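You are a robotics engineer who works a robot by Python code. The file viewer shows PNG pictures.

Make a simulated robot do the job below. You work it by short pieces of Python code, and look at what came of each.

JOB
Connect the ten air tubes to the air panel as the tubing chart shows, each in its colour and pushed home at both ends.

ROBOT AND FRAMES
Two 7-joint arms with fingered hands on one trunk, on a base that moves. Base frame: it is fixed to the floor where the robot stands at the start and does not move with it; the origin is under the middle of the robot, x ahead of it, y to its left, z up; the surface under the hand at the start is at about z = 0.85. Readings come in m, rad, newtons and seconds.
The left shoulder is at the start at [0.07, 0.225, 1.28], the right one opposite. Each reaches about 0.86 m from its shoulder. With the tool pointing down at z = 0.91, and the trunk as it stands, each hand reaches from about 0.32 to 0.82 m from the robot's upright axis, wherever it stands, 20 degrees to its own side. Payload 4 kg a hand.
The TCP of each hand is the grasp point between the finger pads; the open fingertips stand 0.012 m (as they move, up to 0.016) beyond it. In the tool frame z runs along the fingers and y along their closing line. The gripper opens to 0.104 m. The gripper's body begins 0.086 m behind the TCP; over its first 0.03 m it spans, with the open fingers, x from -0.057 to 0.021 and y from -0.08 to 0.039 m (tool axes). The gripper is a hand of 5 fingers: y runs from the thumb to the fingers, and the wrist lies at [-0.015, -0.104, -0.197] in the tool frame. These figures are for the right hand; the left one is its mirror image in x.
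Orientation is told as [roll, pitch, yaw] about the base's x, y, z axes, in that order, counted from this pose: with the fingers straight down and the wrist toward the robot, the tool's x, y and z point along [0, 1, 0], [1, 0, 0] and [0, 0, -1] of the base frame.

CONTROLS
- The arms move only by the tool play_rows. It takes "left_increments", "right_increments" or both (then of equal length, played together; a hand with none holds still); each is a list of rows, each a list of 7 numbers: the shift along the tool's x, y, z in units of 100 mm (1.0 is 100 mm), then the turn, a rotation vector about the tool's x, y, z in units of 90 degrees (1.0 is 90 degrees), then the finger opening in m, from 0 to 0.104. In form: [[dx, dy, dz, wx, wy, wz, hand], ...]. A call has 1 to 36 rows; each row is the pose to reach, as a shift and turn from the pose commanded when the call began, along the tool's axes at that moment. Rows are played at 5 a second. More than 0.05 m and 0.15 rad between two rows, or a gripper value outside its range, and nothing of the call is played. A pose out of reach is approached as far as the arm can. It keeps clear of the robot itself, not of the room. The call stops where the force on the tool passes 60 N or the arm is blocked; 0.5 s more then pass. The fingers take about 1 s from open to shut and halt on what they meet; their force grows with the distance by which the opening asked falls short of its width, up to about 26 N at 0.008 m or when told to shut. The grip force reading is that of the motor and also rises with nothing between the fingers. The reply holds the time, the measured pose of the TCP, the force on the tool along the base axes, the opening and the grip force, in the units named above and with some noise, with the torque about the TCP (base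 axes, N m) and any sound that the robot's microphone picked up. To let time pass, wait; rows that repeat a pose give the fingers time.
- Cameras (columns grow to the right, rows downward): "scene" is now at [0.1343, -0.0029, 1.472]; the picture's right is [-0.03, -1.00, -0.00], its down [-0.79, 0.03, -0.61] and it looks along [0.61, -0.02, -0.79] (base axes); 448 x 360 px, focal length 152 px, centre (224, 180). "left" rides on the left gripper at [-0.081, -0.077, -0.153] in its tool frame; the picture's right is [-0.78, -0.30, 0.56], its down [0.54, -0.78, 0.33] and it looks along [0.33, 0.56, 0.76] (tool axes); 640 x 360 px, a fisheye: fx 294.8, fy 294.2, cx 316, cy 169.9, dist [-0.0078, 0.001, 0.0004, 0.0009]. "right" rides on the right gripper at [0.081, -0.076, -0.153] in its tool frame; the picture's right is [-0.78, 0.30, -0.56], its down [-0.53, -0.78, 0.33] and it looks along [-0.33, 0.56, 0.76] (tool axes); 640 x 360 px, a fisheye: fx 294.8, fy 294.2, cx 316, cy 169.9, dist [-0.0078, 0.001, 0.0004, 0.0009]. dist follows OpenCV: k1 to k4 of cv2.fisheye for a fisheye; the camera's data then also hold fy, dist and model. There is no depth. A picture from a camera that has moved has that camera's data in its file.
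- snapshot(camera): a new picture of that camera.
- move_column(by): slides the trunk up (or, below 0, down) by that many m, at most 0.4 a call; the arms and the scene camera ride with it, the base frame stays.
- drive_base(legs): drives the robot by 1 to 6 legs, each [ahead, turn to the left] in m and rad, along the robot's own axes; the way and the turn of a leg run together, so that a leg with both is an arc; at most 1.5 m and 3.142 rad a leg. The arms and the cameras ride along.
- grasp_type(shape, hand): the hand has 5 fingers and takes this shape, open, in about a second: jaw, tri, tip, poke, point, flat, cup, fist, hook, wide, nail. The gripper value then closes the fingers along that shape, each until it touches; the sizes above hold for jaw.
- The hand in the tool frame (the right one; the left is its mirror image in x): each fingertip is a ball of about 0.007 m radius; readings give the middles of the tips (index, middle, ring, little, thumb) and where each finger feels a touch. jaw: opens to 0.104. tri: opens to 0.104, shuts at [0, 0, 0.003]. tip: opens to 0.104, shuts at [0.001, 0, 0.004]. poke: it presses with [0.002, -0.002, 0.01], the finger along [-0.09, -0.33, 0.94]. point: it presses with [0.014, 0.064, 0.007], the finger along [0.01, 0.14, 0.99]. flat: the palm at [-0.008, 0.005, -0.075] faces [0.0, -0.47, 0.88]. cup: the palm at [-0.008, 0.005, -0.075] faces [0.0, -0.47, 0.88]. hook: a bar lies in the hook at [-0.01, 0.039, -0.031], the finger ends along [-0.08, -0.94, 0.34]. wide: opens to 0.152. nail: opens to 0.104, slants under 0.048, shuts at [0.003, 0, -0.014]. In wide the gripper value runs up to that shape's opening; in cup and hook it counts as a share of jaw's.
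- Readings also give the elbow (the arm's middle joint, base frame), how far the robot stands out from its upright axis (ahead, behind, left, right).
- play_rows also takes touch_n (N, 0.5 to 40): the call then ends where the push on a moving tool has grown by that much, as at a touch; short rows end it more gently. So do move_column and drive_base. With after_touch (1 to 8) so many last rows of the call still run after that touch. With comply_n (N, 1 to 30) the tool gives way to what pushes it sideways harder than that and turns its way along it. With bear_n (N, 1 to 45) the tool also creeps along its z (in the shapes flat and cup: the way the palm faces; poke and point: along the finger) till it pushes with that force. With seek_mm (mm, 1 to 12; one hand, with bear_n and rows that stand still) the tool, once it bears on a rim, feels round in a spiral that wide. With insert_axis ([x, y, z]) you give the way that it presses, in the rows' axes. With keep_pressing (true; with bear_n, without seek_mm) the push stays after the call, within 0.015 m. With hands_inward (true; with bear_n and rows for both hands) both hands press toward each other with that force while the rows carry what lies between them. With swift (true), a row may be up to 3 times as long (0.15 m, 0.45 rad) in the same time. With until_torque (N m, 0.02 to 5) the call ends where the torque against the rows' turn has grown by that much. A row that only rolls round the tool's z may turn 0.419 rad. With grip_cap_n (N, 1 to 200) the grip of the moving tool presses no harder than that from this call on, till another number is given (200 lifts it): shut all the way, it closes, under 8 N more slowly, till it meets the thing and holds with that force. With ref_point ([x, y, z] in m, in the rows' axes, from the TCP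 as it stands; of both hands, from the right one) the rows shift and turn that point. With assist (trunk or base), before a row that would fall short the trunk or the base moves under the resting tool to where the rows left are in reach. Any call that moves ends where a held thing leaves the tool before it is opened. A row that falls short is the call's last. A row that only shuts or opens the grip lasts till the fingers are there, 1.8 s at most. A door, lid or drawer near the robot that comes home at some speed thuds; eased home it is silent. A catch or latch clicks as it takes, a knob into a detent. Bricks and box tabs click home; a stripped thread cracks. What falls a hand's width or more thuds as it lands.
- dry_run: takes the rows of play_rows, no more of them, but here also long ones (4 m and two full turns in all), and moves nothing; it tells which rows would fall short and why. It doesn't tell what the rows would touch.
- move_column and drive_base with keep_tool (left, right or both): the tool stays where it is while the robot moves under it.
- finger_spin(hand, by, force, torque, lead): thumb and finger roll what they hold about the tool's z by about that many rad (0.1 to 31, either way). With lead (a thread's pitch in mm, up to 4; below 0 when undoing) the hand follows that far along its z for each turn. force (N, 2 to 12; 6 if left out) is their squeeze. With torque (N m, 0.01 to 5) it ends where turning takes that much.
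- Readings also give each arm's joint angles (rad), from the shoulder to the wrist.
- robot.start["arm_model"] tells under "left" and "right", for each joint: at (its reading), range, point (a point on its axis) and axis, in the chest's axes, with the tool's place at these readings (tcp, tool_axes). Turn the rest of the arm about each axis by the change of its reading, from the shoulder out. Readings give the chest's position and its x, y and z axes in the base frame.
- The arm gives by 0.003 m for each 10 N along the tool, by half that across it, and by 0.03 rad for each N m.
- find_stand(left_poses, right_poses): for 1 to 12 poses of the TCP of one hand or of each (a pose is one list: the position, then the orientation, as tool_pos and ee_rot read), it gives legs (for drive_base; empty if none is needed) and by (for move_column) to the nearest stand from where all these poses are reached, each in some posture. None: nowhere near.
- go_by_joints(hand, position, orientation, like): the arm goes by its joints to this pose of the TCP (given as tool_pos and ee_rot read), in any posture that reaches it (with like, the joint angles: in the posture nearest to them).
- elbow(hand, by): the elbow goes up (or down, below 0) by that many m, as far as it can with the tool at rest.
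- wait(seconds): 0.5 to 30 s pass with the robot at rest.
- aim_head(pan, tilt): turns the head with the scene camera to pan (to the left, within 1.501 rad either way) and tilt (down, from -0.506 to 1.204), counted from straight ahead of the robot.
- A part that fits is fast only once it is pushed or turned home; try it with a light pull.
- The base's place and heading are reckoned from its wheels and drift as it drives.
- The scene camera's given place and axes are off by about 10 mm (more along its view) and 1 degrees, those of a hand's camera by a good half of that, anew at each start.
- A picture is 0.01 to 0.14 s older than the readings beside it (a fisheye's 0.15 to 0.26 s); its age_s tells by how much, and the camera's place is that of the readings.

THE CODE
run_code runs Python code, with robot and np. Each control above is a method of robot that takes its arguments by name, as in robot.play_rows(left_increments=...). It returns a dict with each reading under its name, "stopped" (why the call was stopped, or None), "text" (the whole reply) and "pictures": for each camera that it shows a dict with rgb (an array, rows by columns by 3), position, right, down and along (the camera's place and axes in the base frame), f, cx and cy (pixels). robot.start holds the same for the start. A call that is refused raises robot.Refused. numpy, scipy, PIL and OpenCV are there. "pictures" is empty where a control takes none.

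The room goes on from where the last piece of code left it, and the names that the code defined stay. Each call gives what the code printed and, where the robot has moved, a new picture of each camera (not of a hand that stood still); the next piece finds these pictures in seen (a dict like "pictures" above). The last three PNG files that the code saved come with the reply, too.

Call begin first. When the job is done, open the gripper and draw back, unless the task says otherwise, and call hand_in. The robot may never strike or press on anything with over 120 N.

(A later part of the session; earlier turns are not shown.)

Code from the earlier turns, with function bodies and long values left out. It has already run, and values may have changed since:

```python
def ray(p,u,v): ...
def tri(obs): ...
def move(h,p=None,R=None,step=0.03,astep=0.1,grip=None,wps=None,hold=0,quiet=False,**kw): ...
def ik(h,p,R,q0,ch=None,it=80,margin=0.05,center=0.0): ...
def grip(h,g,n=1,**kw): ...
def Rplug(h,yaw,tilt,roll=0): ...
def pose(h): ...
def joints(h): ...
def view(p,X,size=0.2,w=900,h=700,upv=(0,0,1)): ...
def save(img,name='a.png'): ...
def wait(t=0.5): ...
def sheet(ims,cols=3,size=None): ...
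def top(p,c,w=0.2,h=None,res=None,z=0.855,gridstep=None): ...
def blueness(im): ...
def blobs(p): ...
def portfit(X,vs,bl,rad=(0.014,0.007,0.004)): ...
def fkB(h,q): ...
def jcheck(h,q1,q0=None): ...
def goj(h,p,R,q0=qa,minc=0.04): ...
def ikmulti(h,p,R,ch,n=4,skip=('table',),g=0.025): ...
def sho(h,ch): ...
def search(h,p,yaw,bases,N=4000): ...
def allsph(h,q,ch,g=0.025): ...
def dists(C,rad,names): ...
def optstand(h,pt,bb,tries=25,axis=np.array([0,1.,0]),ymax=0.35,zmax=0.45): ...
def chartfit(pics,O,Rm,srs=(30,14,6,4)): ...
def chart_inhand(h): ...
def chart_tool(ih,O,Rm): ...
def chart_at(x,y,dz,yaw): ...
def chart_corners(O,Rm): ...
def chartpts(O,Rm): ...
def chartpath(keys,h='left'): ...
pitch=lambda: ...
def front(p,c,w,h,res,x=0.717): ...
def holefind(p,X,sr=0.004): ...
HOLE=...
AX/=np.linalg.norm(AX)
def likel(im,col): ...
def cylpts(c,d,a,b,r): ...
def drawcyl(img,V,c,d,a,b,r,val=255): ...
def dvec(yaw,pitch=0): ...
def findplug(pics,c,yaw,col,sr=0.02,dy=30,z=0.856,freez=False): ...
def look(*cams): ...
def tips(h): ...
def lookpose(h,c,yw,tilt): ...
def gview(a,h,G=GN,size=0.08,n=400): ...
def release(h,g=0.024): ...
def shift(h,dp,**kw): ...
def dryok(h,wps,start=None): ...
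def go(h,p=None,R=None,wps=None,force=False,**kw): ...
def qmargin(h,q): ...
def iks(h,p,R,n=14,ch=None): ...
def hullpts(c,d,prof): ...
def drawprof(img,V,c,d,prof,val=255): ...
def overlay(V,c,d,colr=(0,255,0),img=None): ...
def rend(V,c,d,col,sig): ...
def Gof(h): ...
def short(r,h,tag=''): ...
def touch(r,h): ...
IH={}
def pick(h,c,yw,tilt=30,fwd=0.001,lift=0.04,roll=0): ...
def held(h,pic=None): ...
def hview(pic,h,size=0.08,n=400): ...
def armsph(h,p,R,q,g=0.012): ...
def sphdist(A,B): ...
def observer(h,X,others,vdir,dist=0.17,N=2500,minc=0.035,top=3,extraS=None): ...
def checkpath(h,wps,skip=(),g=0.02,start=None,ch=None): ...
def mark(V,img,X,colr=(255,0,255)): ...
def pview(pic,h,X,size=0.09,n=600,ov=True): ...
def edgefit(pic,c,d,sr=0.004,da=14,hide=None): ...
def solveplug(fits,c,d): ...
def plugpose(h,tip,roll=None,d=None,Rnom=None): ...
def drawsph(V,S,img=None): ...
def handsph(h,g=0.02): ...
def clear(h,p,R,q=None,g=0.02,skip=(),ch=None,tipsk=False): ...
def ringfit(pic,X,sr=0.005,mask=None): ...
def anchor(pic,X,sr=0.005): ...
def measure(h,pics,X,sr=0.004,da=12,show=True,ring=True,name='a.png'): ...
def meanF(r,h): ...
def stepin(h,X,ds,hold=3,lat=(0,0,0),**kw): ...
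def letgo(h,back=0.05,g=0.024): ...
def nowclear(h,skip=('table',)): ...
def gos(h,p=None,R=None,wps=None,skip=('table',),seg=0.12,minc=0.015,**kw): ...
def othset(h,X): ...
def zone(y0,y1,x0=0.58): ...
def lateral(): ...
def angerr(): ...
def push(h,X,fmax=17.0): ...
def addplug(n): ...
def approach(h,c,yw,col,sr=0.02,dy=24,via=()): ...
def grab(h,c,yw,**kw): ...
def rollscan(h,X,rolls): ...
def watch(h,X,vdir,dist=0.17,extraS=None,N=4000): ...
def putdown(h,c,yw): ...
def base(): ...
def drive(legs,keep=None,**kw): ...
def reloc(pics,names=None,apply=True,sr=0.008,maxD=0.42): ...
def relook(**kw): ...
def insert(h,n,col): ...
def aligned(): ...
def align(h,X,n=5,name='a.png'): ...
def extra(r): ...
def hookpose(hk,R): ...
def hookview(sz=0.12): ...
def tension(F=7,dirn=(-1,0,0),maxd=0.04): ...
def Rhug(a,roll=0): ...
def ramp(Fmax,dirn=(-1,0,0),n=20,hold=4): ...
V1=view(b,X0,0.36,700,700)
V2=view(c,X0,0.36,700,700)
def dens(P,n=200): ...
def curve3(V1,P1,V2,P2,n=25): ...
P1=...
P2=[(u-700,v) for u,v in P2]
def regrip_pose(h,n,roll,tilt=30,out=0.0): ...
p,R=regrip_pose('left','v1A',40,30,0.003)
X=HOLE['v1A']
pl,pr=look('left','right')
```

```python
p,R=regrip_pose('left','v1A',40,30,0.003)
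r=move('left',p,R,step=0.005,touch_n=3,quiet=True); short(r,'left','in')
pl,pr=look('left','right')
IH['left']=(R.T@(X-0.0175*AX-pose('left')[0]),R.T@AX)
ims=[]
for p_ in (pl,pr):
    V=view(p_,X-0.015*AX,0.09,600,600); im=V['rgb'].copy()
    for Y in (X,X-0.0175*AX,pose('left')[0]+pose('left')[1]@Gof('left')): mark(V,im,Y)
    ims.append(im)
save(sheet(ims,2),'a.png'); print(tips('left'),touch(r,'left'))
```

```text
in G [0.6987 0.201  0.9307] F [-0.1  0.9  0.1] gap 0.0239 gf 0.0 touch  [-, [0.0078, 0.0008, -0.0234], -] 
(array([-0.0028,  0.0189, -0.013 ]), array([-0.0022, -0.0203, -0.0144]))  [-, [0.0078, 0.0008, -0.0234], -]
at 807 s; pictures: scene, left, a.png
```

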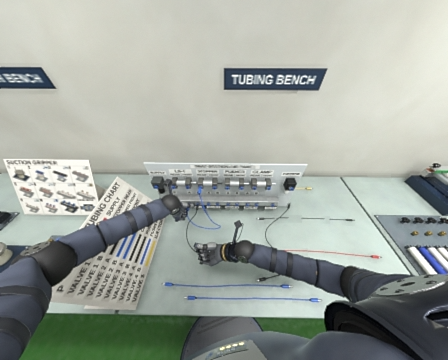

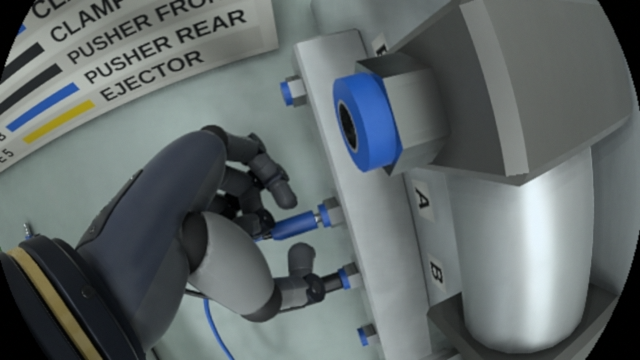

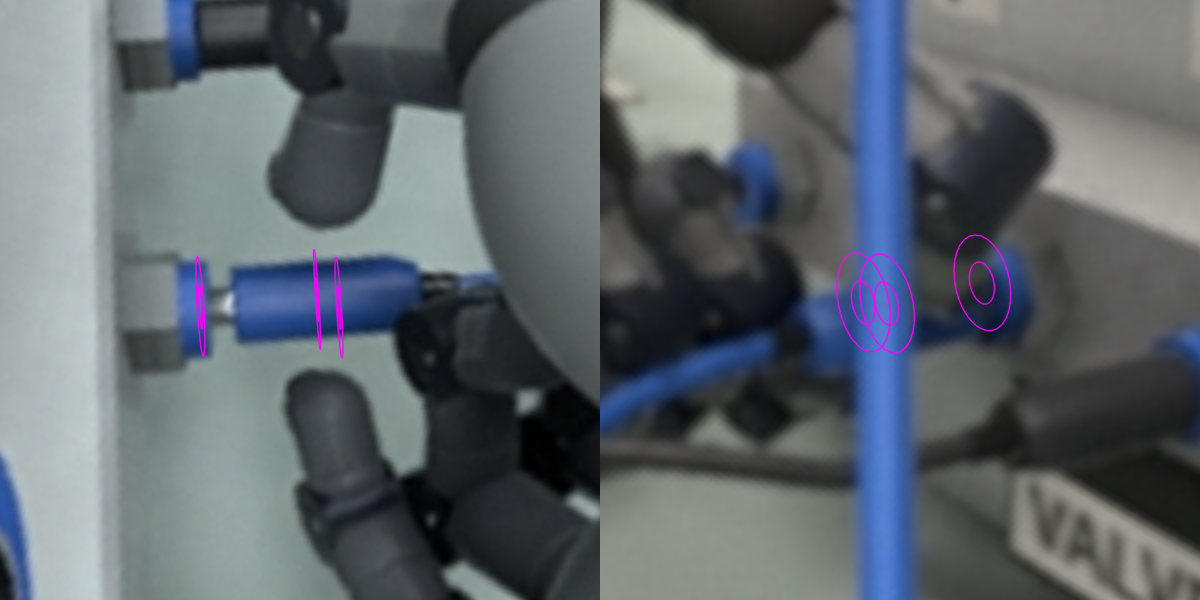

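```python
h='left'
r=grip(h,0.0,5,grip_cap_n=26); short(r,h,'shut'); print(tips(h))
def repush(h,X,fmax=17.0,n=14):
    log=[]; snapd=False; p0=pose(h)[0]
    for i in range(n):
        r=shift(h,0.0013*AX,step=0.002,hold=3,quiet=True); F=meanF(r,h); e=extra(r); fl=F-AX*(F@AX); snapd|='snap' in e
        log.append('%.1f:%.1f%s'%((pose(h)[0]-p0)@AX*1000,-F@AX,'['+e+']' if e else ''))
        if r['stopped'] or np.linalg.norm(fl)>7 or -F@AX>fmax: break
    print(' '.join(log),'F',F.round(1),'gf',r[h+'_grasp_force'],r['stopped']); return snapd
F=meanF(wait(),h); print(F)
if np.linalg.norm(F)<6: repush(h,X)
pl,pr=look('left','right')
save(sheet([view(p_,X-0.012*AX,0.06,600,600)['rgb'] for p_ in (pl,pr)],2),'a.png')
```

```text
shut G [0.6989 0.2011 0.9305] F [-0.6  1.   0.2] gap 0.0055 gf 25.8 touch  [[-0.0039, 0.0052, -0.0116], [-0.0026, -0.0061, -0.0123]] 
(array([-0.0044,  0.0091, -0.0148]), array([-0.0032, -0.0107, -0.0162]))
[-2.5152  1.6093  0.4   ]
0.3:4.1 1.6:6.0 1.9:7.7 1.7:8.8 2.2:9.8 5.2:9.7 5.8:9.6 6.0:11.4 6.2:14.0 6.0:15.8 6.4:18.0 F [-18.    1.9  -0.1] gf 25.5 None
at 821 s; pictures: scene, right, left, a.png
```

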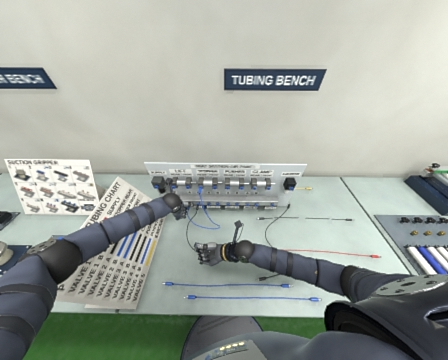

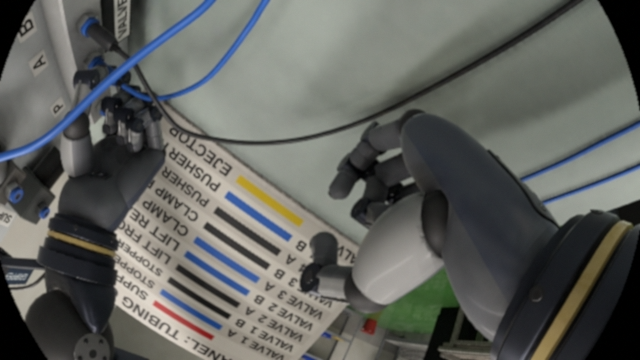

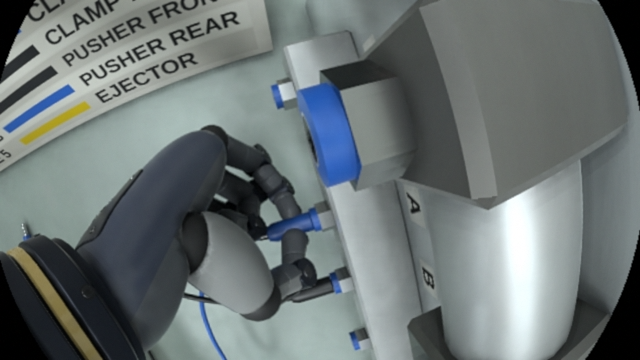

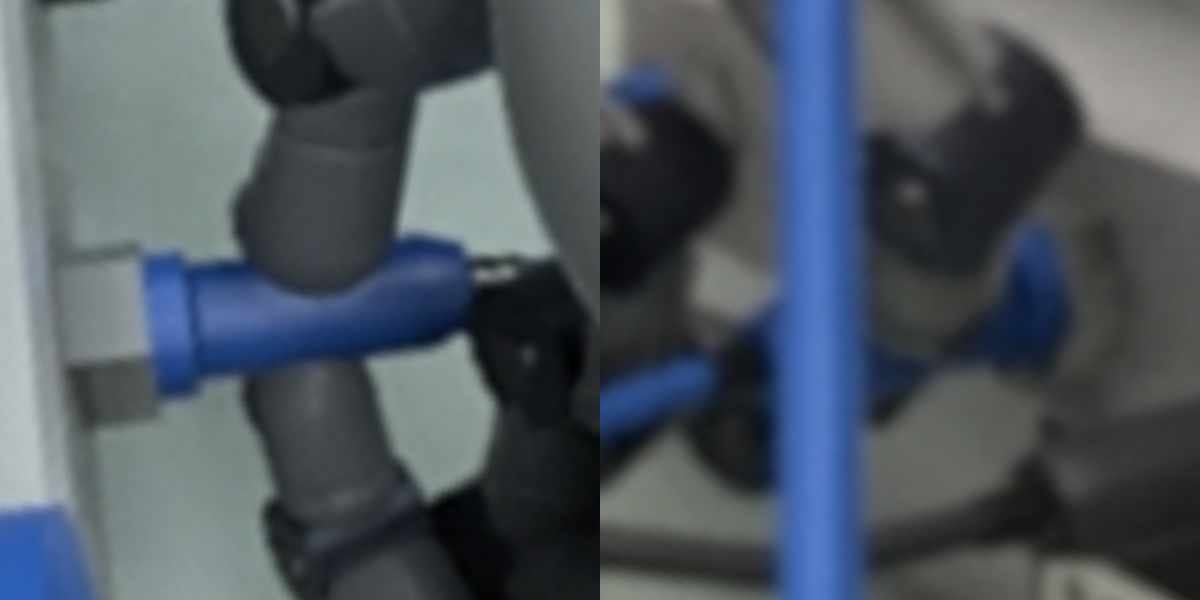

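```python
def unload(h,F=None):
    for i in range(3):
        F=meanF(wait(),h)
        if -F@AX<2.0: break
        shift(h,-AX*min(0.008,-F@AX*0.00055),step=0.002,hold=1,quiet=True)
    return F
def letgo2(h,back=0.045,g=0.024,tn=3.5):
    r=grip(h,g,4); p,R=pose(h); r=move(h,p-R[:,2]*back-0.004*AX,R,step=0.005,quiet=True,touch_n=tn); short(r,h,'letgo'); return r
print(unload('left')); letgo2('left')
pl=look('left'); save(view(pl,X-0.012*AX,0.09,600,600)['rgb'],'b.png')
for ro in (10,20,30,40):
    p,R=regrip_pose('left','stopR',ro,30,0.001); q,e=ik('left',p,R,joints('left'),it=60,center=0.03)
    print(ro,clear('left',p,R,q,0.024,('table','p_stopR','c_stopR'),tipsk=True),round(e,4),q.round(2))
```

```text
[0.3839 2.7638 0.    ]
letgo G [0.6781 0.2255 0.9605] F [0.4 0.4 0.4] gap 0.0247 gf 0.1 touch None 
10 (0.017, 'c_liftF', 3) 0.0 [ 1.13 -0.02 -1.46  1.3   0.47 -1.73  2.72]
20 (0.015, 'c_liftF', 3) 0.0 [ 1.11  0.05 -1.4   1.36  0.55 -1.64  2.74]
30 (0.015, 'c_liftF', 3) 0.0 [ 1.09  0.12 -1.34  1.41  0.63 -1.53  2.75]
40 (0.015, 'c_liftF', 3) 0.0 [ 1.06  0.19 -1.29  1.45  0.73 -1.4   2.75]
at 829 s; pictures: scene, left, b.png
```

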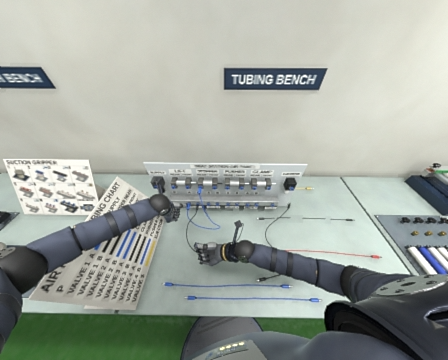

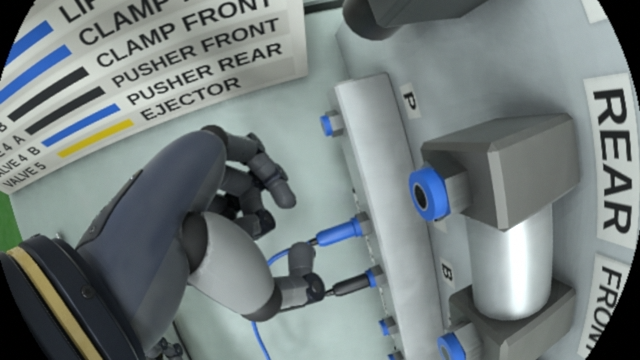

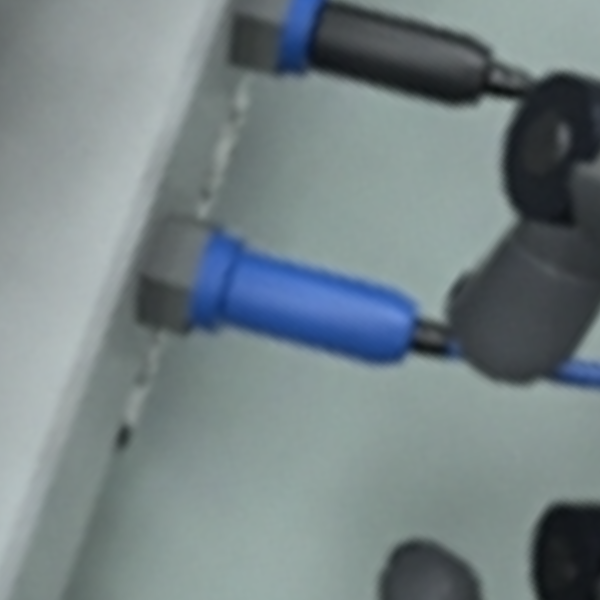

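```python
X=HOLE['stopR']; p,R=regrip_pose('left','stopR',30,30,0.001)
gos('left',wps=[([0.63,0.25,1.0],None),([0.62,0.22,1.12],R),(p-0.035*R[:,2],R)],skip=('table','p_stopR','p_v1A'))
pl,pr=look('left','right')
save(sheet([view(p_,X-0.012*AX,0.07,600,600)['rgb'] for p_ in (pl,pr)],2),'a.png')
```

```text
at 834 s; pictures: scene, left, a.png
```

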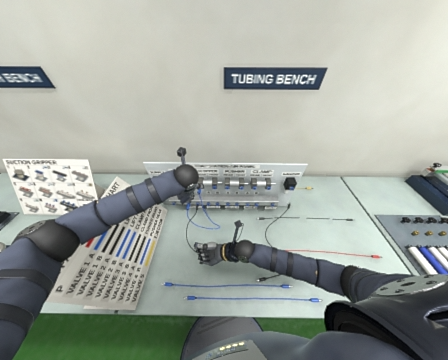

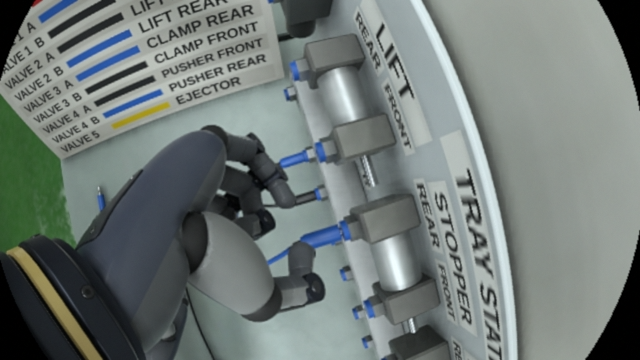

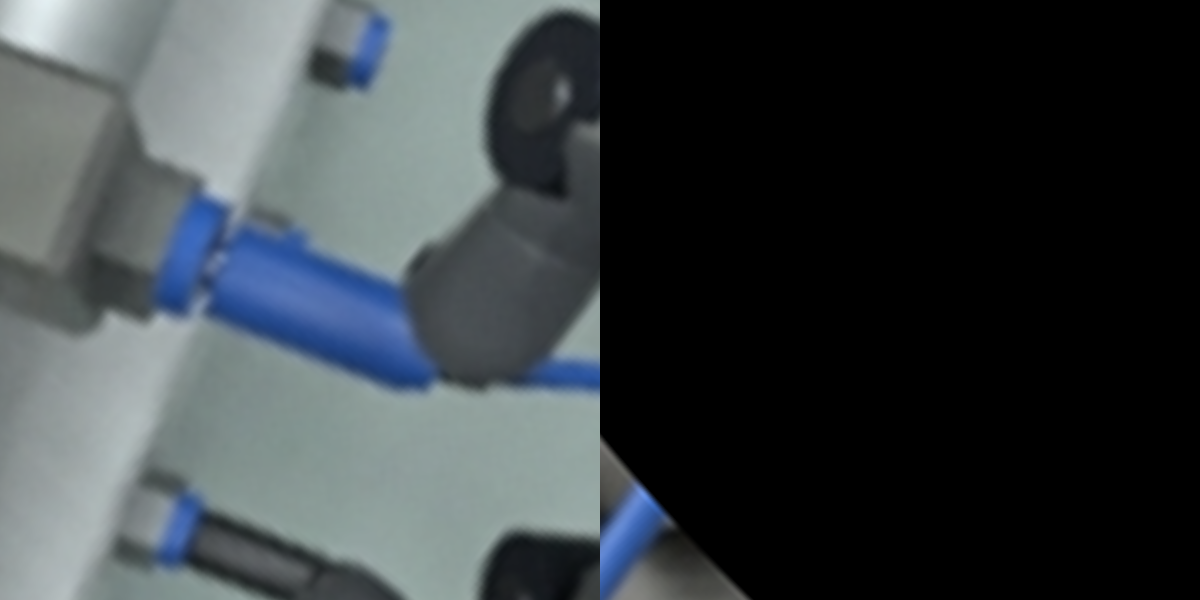

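```python
reloc([pl])
p,R=regrip_pose('left','stopR',30,30,0.002)
r=move('left',p,R,step=0.005,touch_n=3,quiet=True); short(r,'left','in')
pl0=look('left')
if not r['stopped']:
    r=grip(h,0.0,5,grip_cap_n=26); short(r,h,'shut')
    F=meanF(wait(),h); print(F)
    if np.linalg.norm(F)<6: repush(h,X)
pl=look('left')
save(sheet([view(p_,X-0.012*AX,0.06,600,600)['rgb'] for p_ in (pl0,pl)],2),'a.png')
```

```text
reloc [-0.0007 -0.0001 -0.0036] n 5 err px 0.68
in G [0.7007 0.1282 1.06  ] F [-0.4  0.7  0. ] gap 0.0247 gf 0.0 touch None 
shut G [0.7001 0.1291 1.0604] F [-0.1  0.6  0.1] gap 0.0042 gf 26.1 touch  [[-0.0037, 0.0037, -0.0111], [-0.0031, -0.0075, -0.012]] 
[-0.3774  0.0539  0.41  ]
0.1:2.7 0.3:4.2 1.3:7.9 3.4:9.1 1.7:9.7 2.3:11.1 3.8:13.9 4.0:16.1 4.2:18.1 F [-18.1   1.5   0.2] gf 26.3 None
at 848 s; pictures: scene, right, left, a.png
```

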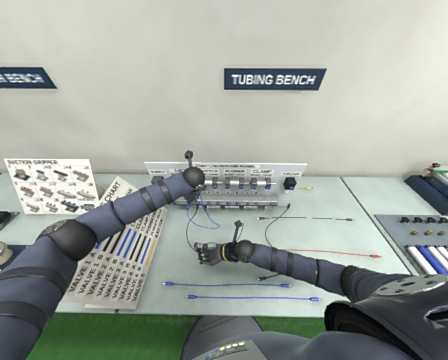

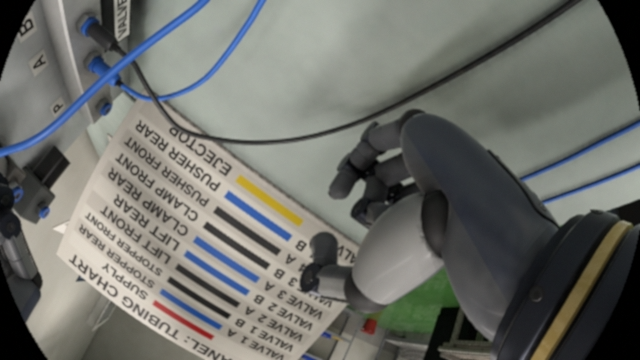

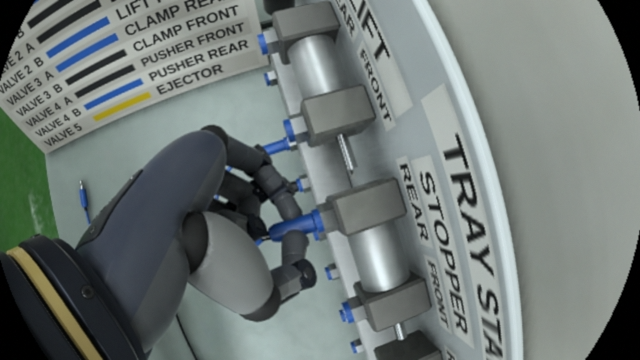

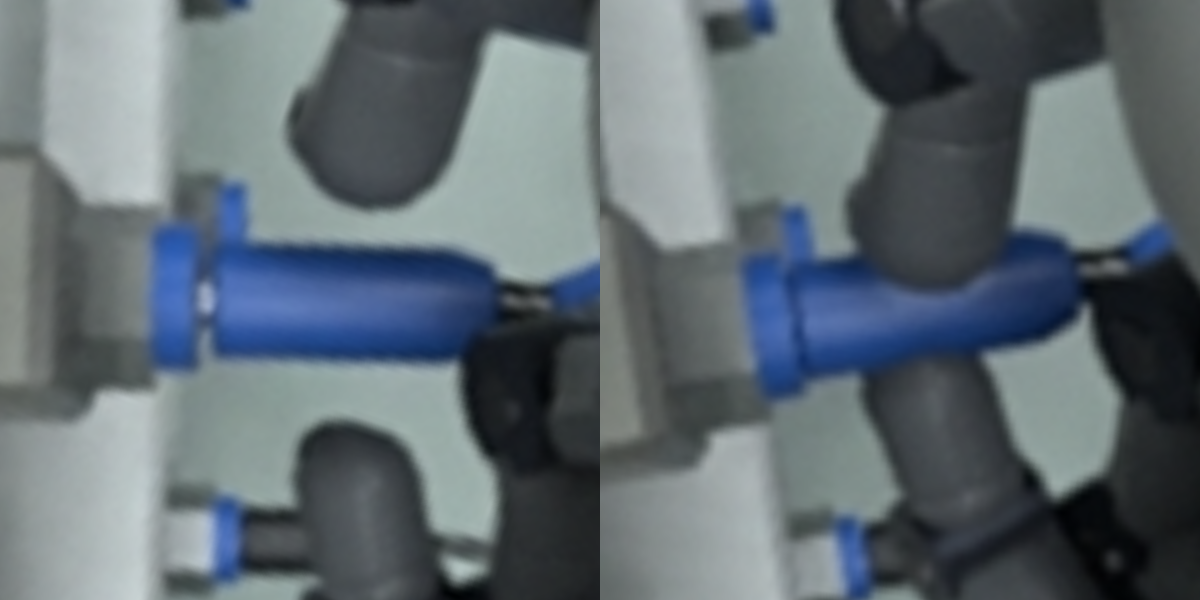

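```python
print(unload('left')); letgo2('left')
gos('left',wps=[([0.62,0.18,1.13],None)],skip=('table','p_stopR','p_v1A'))
p,R=pose('right')
gos('right',wps=[(p+[-0.01,-0.12,0.02],R)])
pl,pr=look('left','right')
X0=np.array([0.62,0.09,0.93])
V1=view(pl,X0,0.24,700,700); V2=view(pr,X0,0.24,700,700)
save(np.hstack([V1['rgb'],V2['rgb']]),'a.png'); print(pose('right'))
```

```text
[-0.9941  0.2741  0.08  ]
letgo G [0.6766 0.1491 1.0928] F [-0.4  0.1 -0.4] gap 0.0248 gf 0.0 touch None 
(array([0.4942, 0.0259, 0.9615]), array([[ 0.9904,  0.1076,  0.0869],
       [-0.0937,  0.0606,  0.9937],
       [ 0.1016, -0.9923,  0.0702]]))
at 859 s; pictures: scene, right, left, a.png
```

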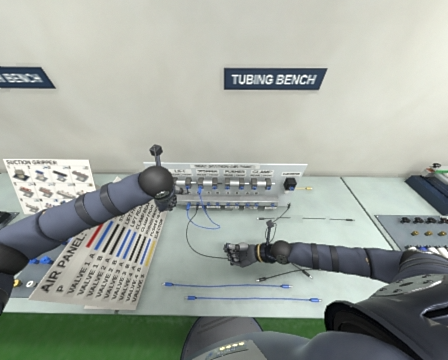

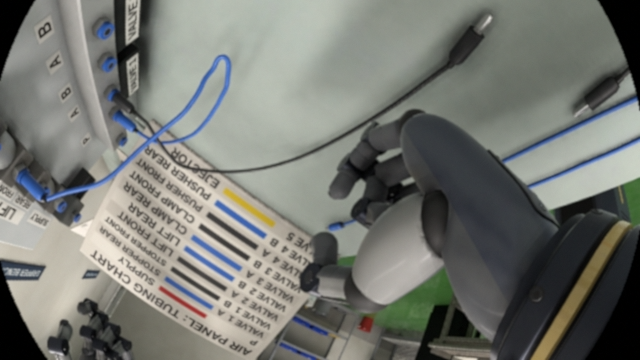

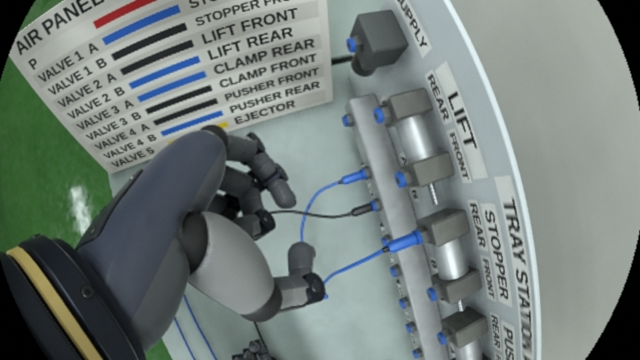

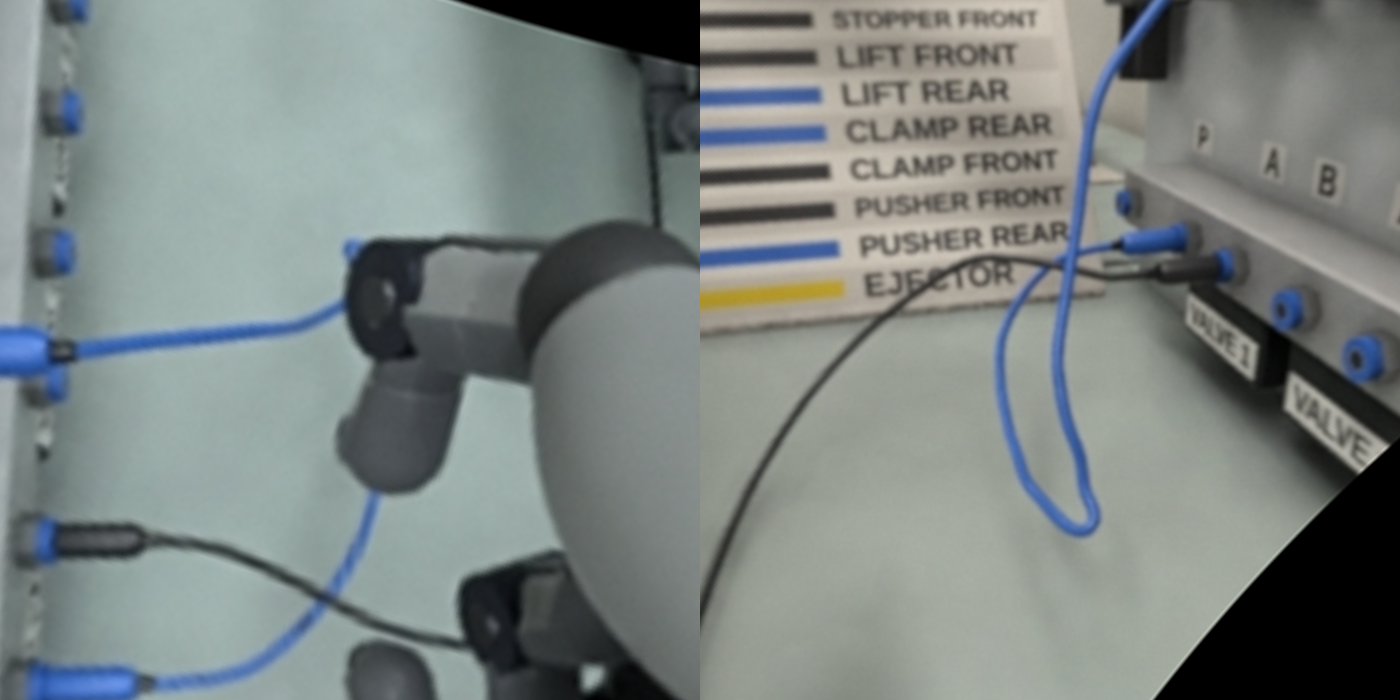

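```python
Rt=Rplug('right',85,52,0); c0=np.array([0.616,0.046,0.90])
pp=c0-Rt@Gof('right')-0.06*Rt[:,2]
print(checkpath('right',[([0.52,-0.05,0.98],Rt),(pp,Rt)],('table',)),dryok('right',[([0.52,-0.05,0.98],Rt),(pp,Rt)]))
gos('right',wps=[([0.52,-0.05,0.98],Rt),(pp,Rt)])
pr2=look('right')
V3=view(pr2,c0,0.12,700,700); V2=view(pr,c0,0.12,700,700)
save(np.hstack([V2['rgb'],V3['rgb']]),'a.png'); print(pr['position'],pr2['position'])
```

```text
((0.061, 'c_v3B', 3), 0.0, array([-0.15,  0.6 , -0.47,  1.84,  0.13, -0.39,  1.49])) (True, 'every row is in reach')
[ 0.5544 -0.134   1.0383] [ 0.5287 -0.0499  1.0822]
at 866 s; pictures: scene, right, a.png
```

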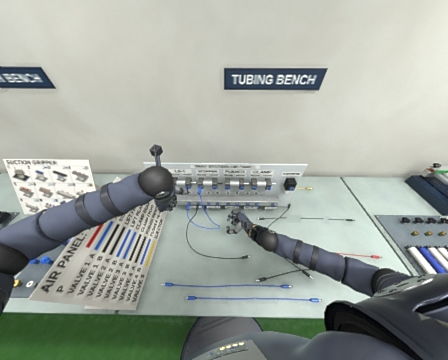

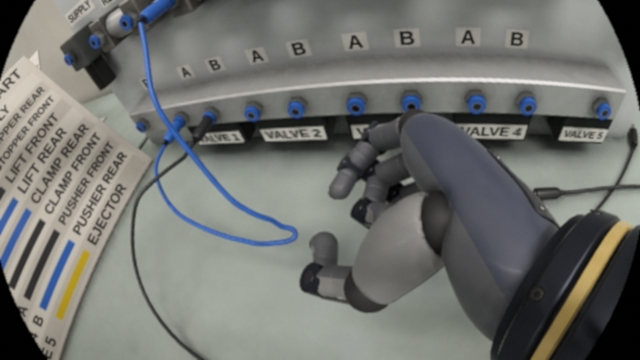

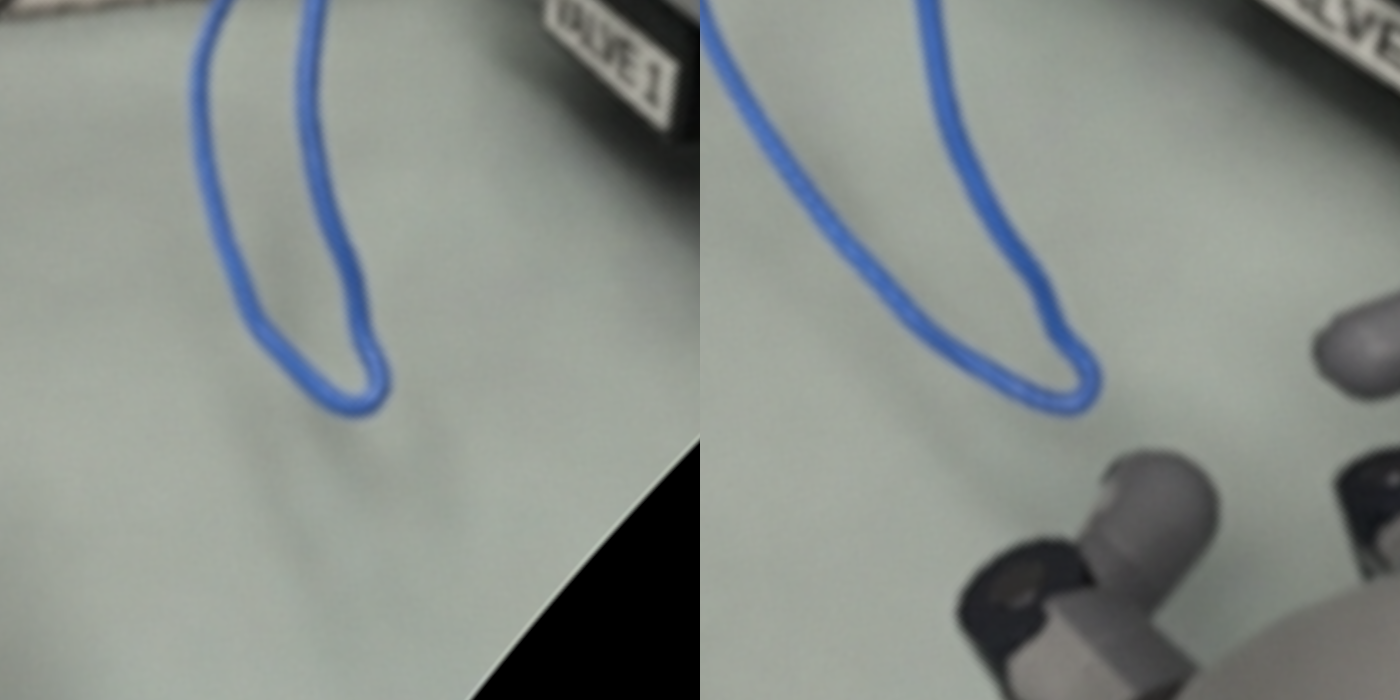

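```python
for u,v in (((368,403),(1085-700,398)),((255,322),(925-700,330)),((350,275),(1038-700,285)),((378,370),(1088-700,368))):
    print(tri([(V2,*u),(V3,*v)]))
print(joints('right'))
```

```text
(array([0.6161, 0.0371, 0.895 ]), [array([-0.3,  0.2]), array([ 0.2, -0.3])])
(array([0.6049, 0.0671, 0.8945]), [array([ 0.6, -0.4]), array([-0.5,  0.6])])
(array([0.6177, 0.0508, 0.912 ]), [array([ 0.1, -0.1]), array([-0.1,  0.1])])
(array([0.6184, 0.0389, 0.9001]), [array([-0.8,  0.5]), array([ 0.6, -0.7])])
[ 0.     0.761 -0.728  1.84  -0.243 -0.4    2.054]
at 866 s; pictures: none, as the robot has not moved
```

```python
h='right'; c0=np.array([0.6172,0.0425,0.903]); G=Gof(h)+[0,-0.002,0.001]
r=move(h,c0-Rt@G,Rt,step=0.008,touch_n=3,quiet=True); short(r,h,'in')
p1=look(h)
r=grip(h,0.0,6,grip_cap_n=8); short(r,h,'shut')
p2=look(h)
save(sheet([view(p_,c0,0.1,500,500)['rgb'] for p_ in (p1,p2)],2),'a.png')
W_=[]
for c_,yw in (([0.585,0.04,0.912],75),([0.555,0.08,0.922],58),([0.548,0.125,0.927],45),([0.555,0.165,0.927],40)):
    R_=Rplug(h,yw,48,0); W_.append((np.array(c_)-R_@G,R_)); print(np.linalg.norm(np.array(c_)-[0.68,0.1265,1.06]))
print(dryok(h,W_),checkpath(h,W_,('table',)))
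```

```text
in G [0.6194 0.0415 0.9031] F [ 0.1  0.2 -1. ] gap 0.0236 gf 0.1 touch None 
shut G [0.6193 0.0414 0.9031] F [ 0.1 -0.   0. ] gap 0.0002 gf 8.4 touch None 
0.19598788227847155
0.19191469459111254
0.1873906347713247
0.18653752973597565
(True, 'every row is in reach') ((0.069, 'c_v3A', 3), 0.0, array([-0.11, -0.24, -0.68,  1.49, -1.21, -1.16,  2.38]))
at 872 s; pictures: scene, right, a.png
```

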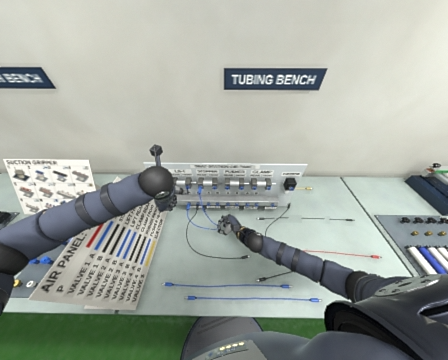

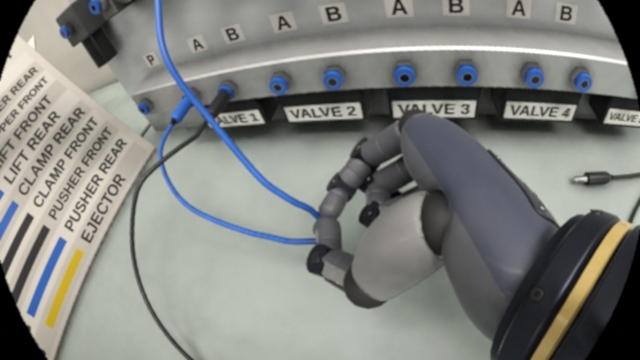

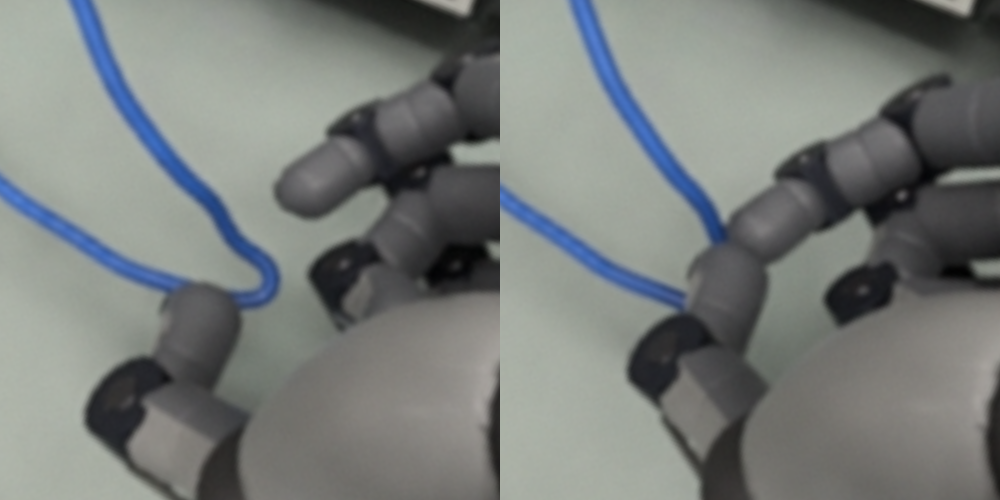

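```python
r=grip(h,0.026,4)
p1=look(h)
c1=np.array([0.612,0.055,0.901])
r=move(h,c1-Rt@Gof(h),Rt,step=0.004,touch_n=3,quiet=True); short(r,h,'in')
p2=look(h)
r=grip(h,0.0,6,grip_cap_n=8); short(r,h,'shut')
p3=look(h)
save(sheet([view(p_,c0,0.1,450,450)['rgb'] for p_ in (p1,p2,p3)],3),'a.png')
```

```text
in G [0.6114 0.0549 0.9014] F [ 0.6  0.2 -0.7] gap 0.0268 gf 0.0 touch None 
shut G [0.6117 0.0549 0.9015] F [-0.1  0.   0.1] gap 0.0 gf 7.9 touch None
at 879 s; pictures: scene, right, a.png
```

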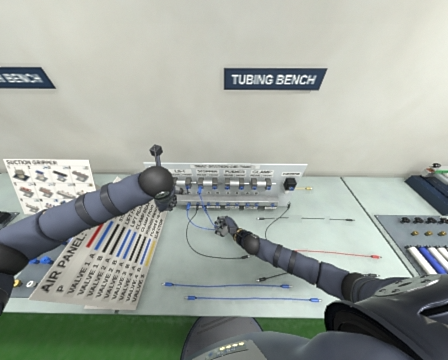

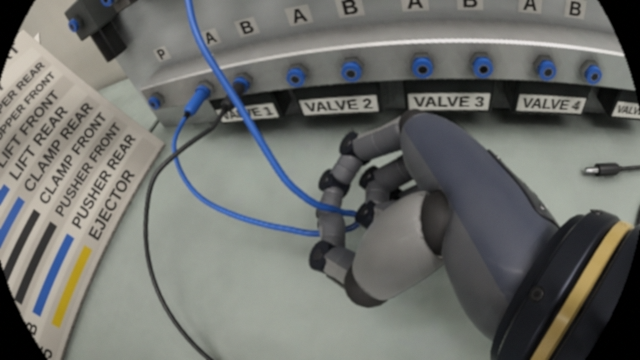

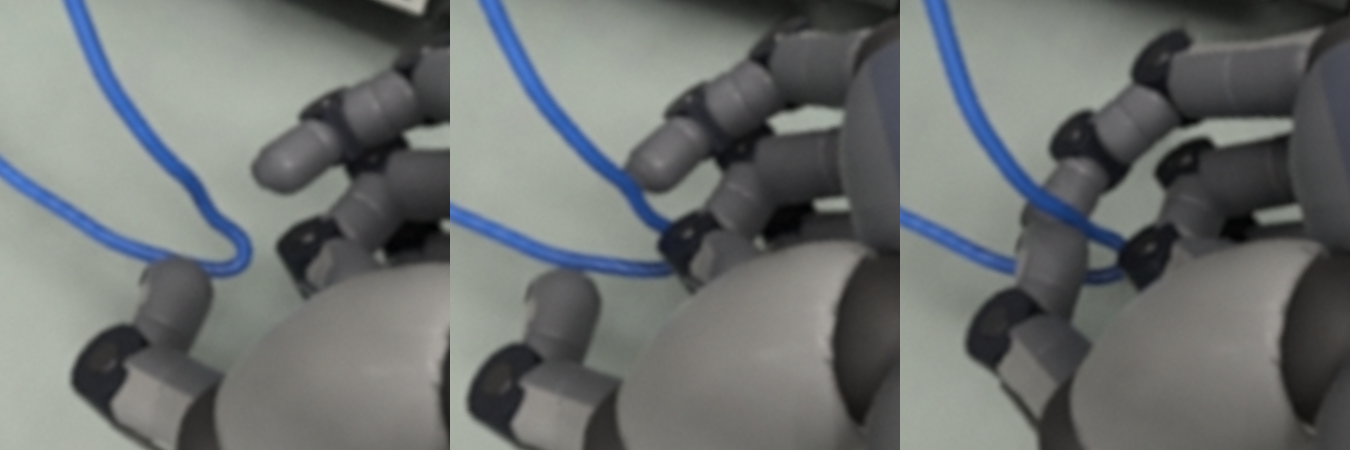

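```python
W_=[]
for c_,yw in (([0.585,0.05,0.912],75),([0.558,0.085,0.922],60),([0.55,0.125,0.925],48),([0.555,0.16,0.925],42)):
    R_=Rplug(h,yw,48,0); W_.append((np.array(c_)-R_@Gof(h),R_))
r=move(h,wps=W_,step=0.008,astep=0.05,touch_n=2.5,quiet=True); short(r,h,'swing'); print(r['stopped'])
pl,pr=look('left','right')
save(sheet([view(p_,[0.6,0.13,0.95],0.3,600,600)['rgb'] for p_ in (pl,pr)],2),'a.png')
```

```text
swing G [0.5547 0.1598 0.9248] F [-0.6  0.2  1. ] gap 0.0 gf 8.0 touch None 
None
at 886 s; pictures: scene, right, a.png
```

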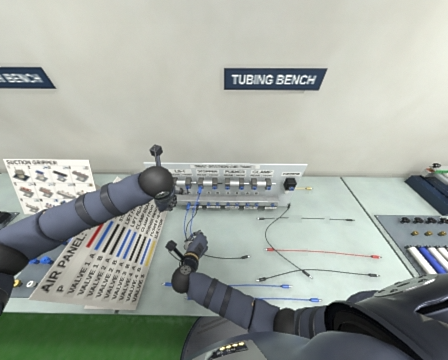

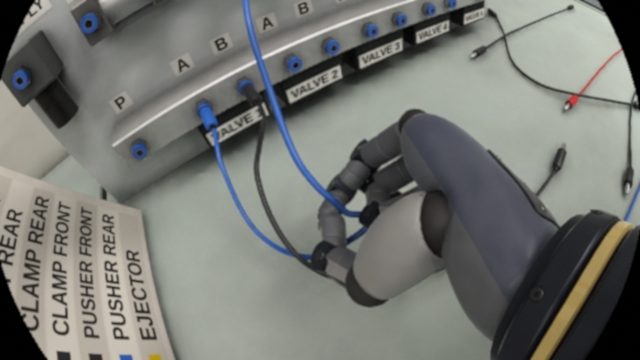

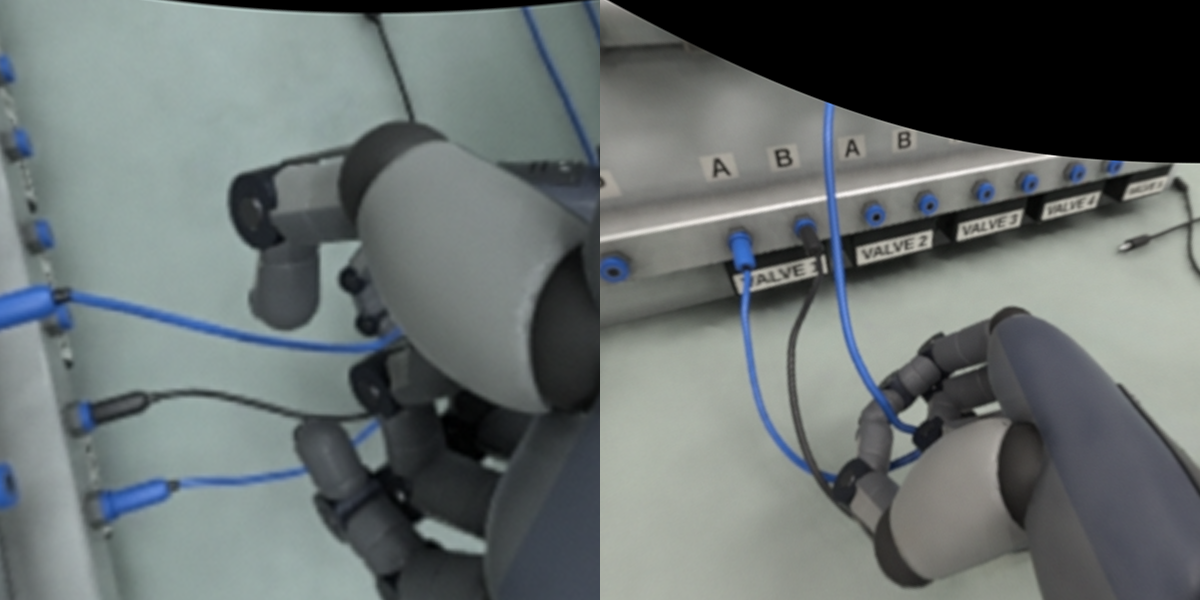

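```python
W_=[]
for c_,yw in (([0.575,0.205,0.925],42),([0.558,0.168,0.925],42)):
    R_=Rplug(h,yw,48,0); W_.append((np.array(c_)-R_@Gof(h),R_))
print(dryok(h,W_),checkpath(h,W_,('table',)))
r=move(h,wps=W_,step=0.008,astep=0.05,touch_n=2.5,quiet=True); short(r,h,'swing'); print(r['stopped'])
r=grip(h,0.03,5); p,R=pose(h)
r=move(h,p-0.05*R[:,2],R,step=0.006,touch_n=2.5,quiet=True); short(r,h,'back'); print(r['stopped'])
pl,pr=look('left','right')
save(sheet([view(p_,[0.6,0.13,0.95],0.3,600,600)['rgb'] for p_ in (pl,pr)],2),'a.png')
```

```text
(True, 'every row is in reach') ((0.06, 'other', 0), 0.0, array([ 0.  , -0.12, -0.84,  1.49, -1.05, -1.28,  2.44]))
swing G [0.5586 0.1683 0.9254] F [-0.2 -0.8  0.1] gap 0.0 gf 7.8 touch None 
None
back G [0.5303 0.1427 0.9591] F [-0.9 -1.   0. ] gap 0.0297 gf 0.1 touch None 
None
at 896 s; pictures: scene, right, a.png
```

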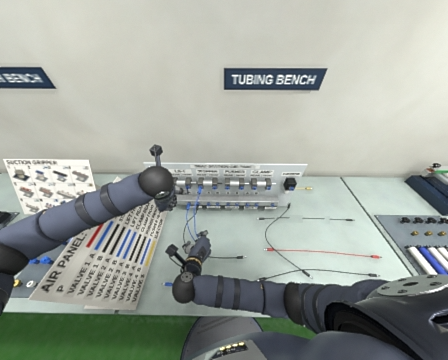

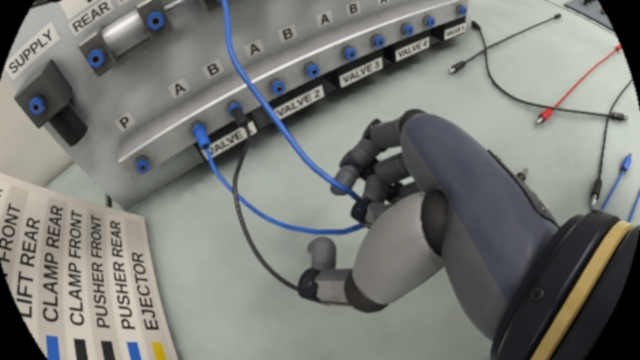

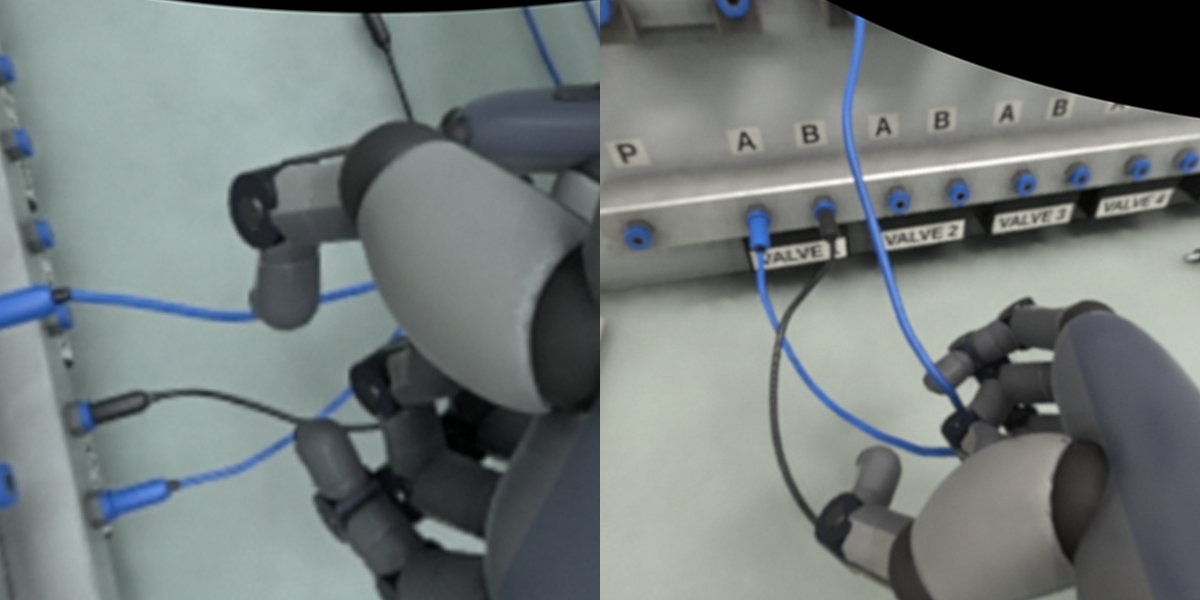

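```python
r=grip(h,0.075,6); short(r,h,'open')
pl,pr=look('left','right')
save(sheet([view(p_,[0.56,0.12,0.95],0.25,600,600)['rgb'] for p_ in (pl,pr)],2),'a.png')
```

```text
open G [0.5305 0.143  0.9589] F [ 0.1 -0.   0.2] gap 0.0751 gf 0.0 touch None
at 899 s; pictures: scene, right, a.png
```

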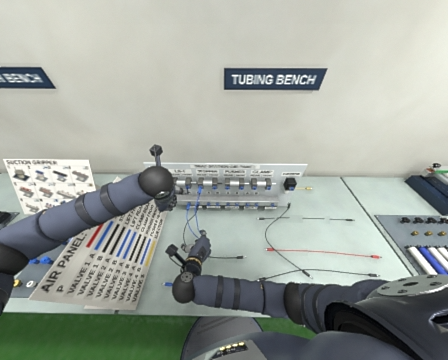

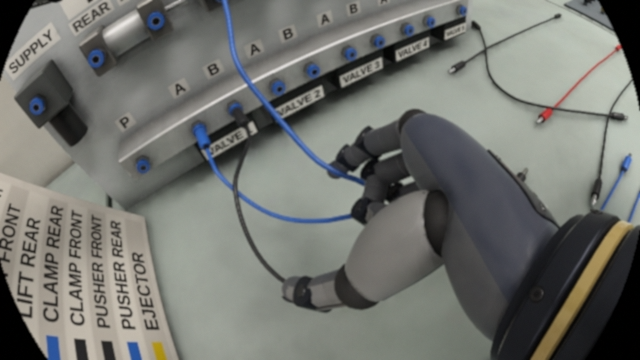

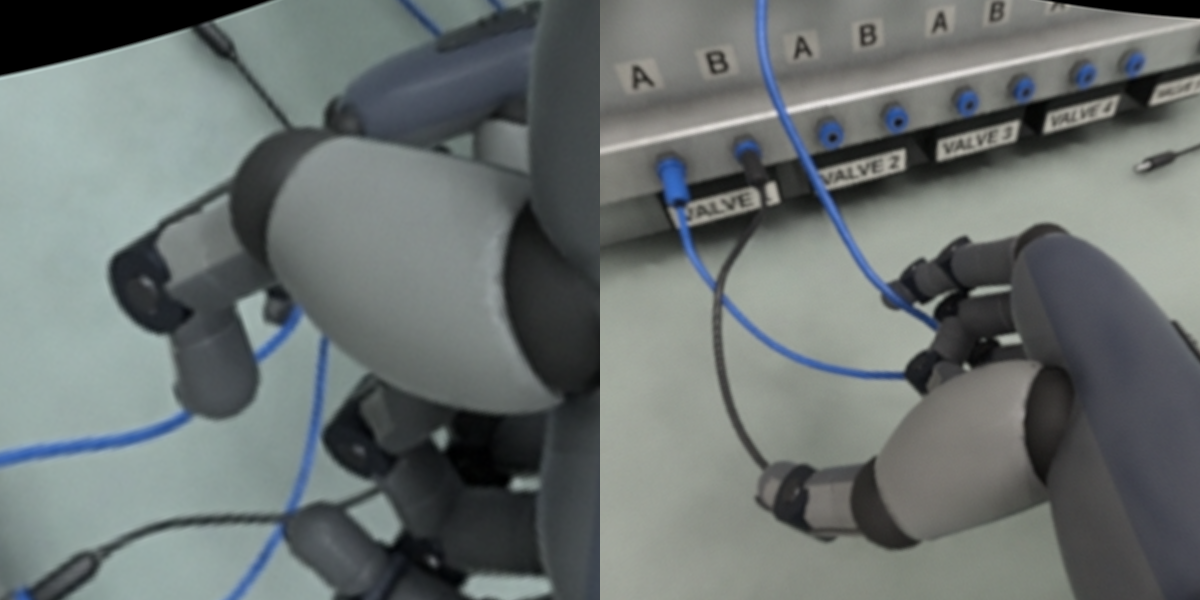

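```python
p,R=pose(h)
r=move(h,p-0.045*R[:,2],R,step=0.005,touch_n=2,quiet=True); short(r,h,'back'); print(r['stopped'])
pl,pr=look('left','right')
save(sheet([view(p_,[0.58,0.10,0.95],0.25,600,600)['rgb'] for p_ in (pl,pr)],2),'a.png')
```

```text
back G [0.5061 0.1221 0.9892] F [-0.4  0.6  0.9] gap 0.0751 gf 0.0 touch None 
None
at 902 s; pictures: scene, right, a.png
```

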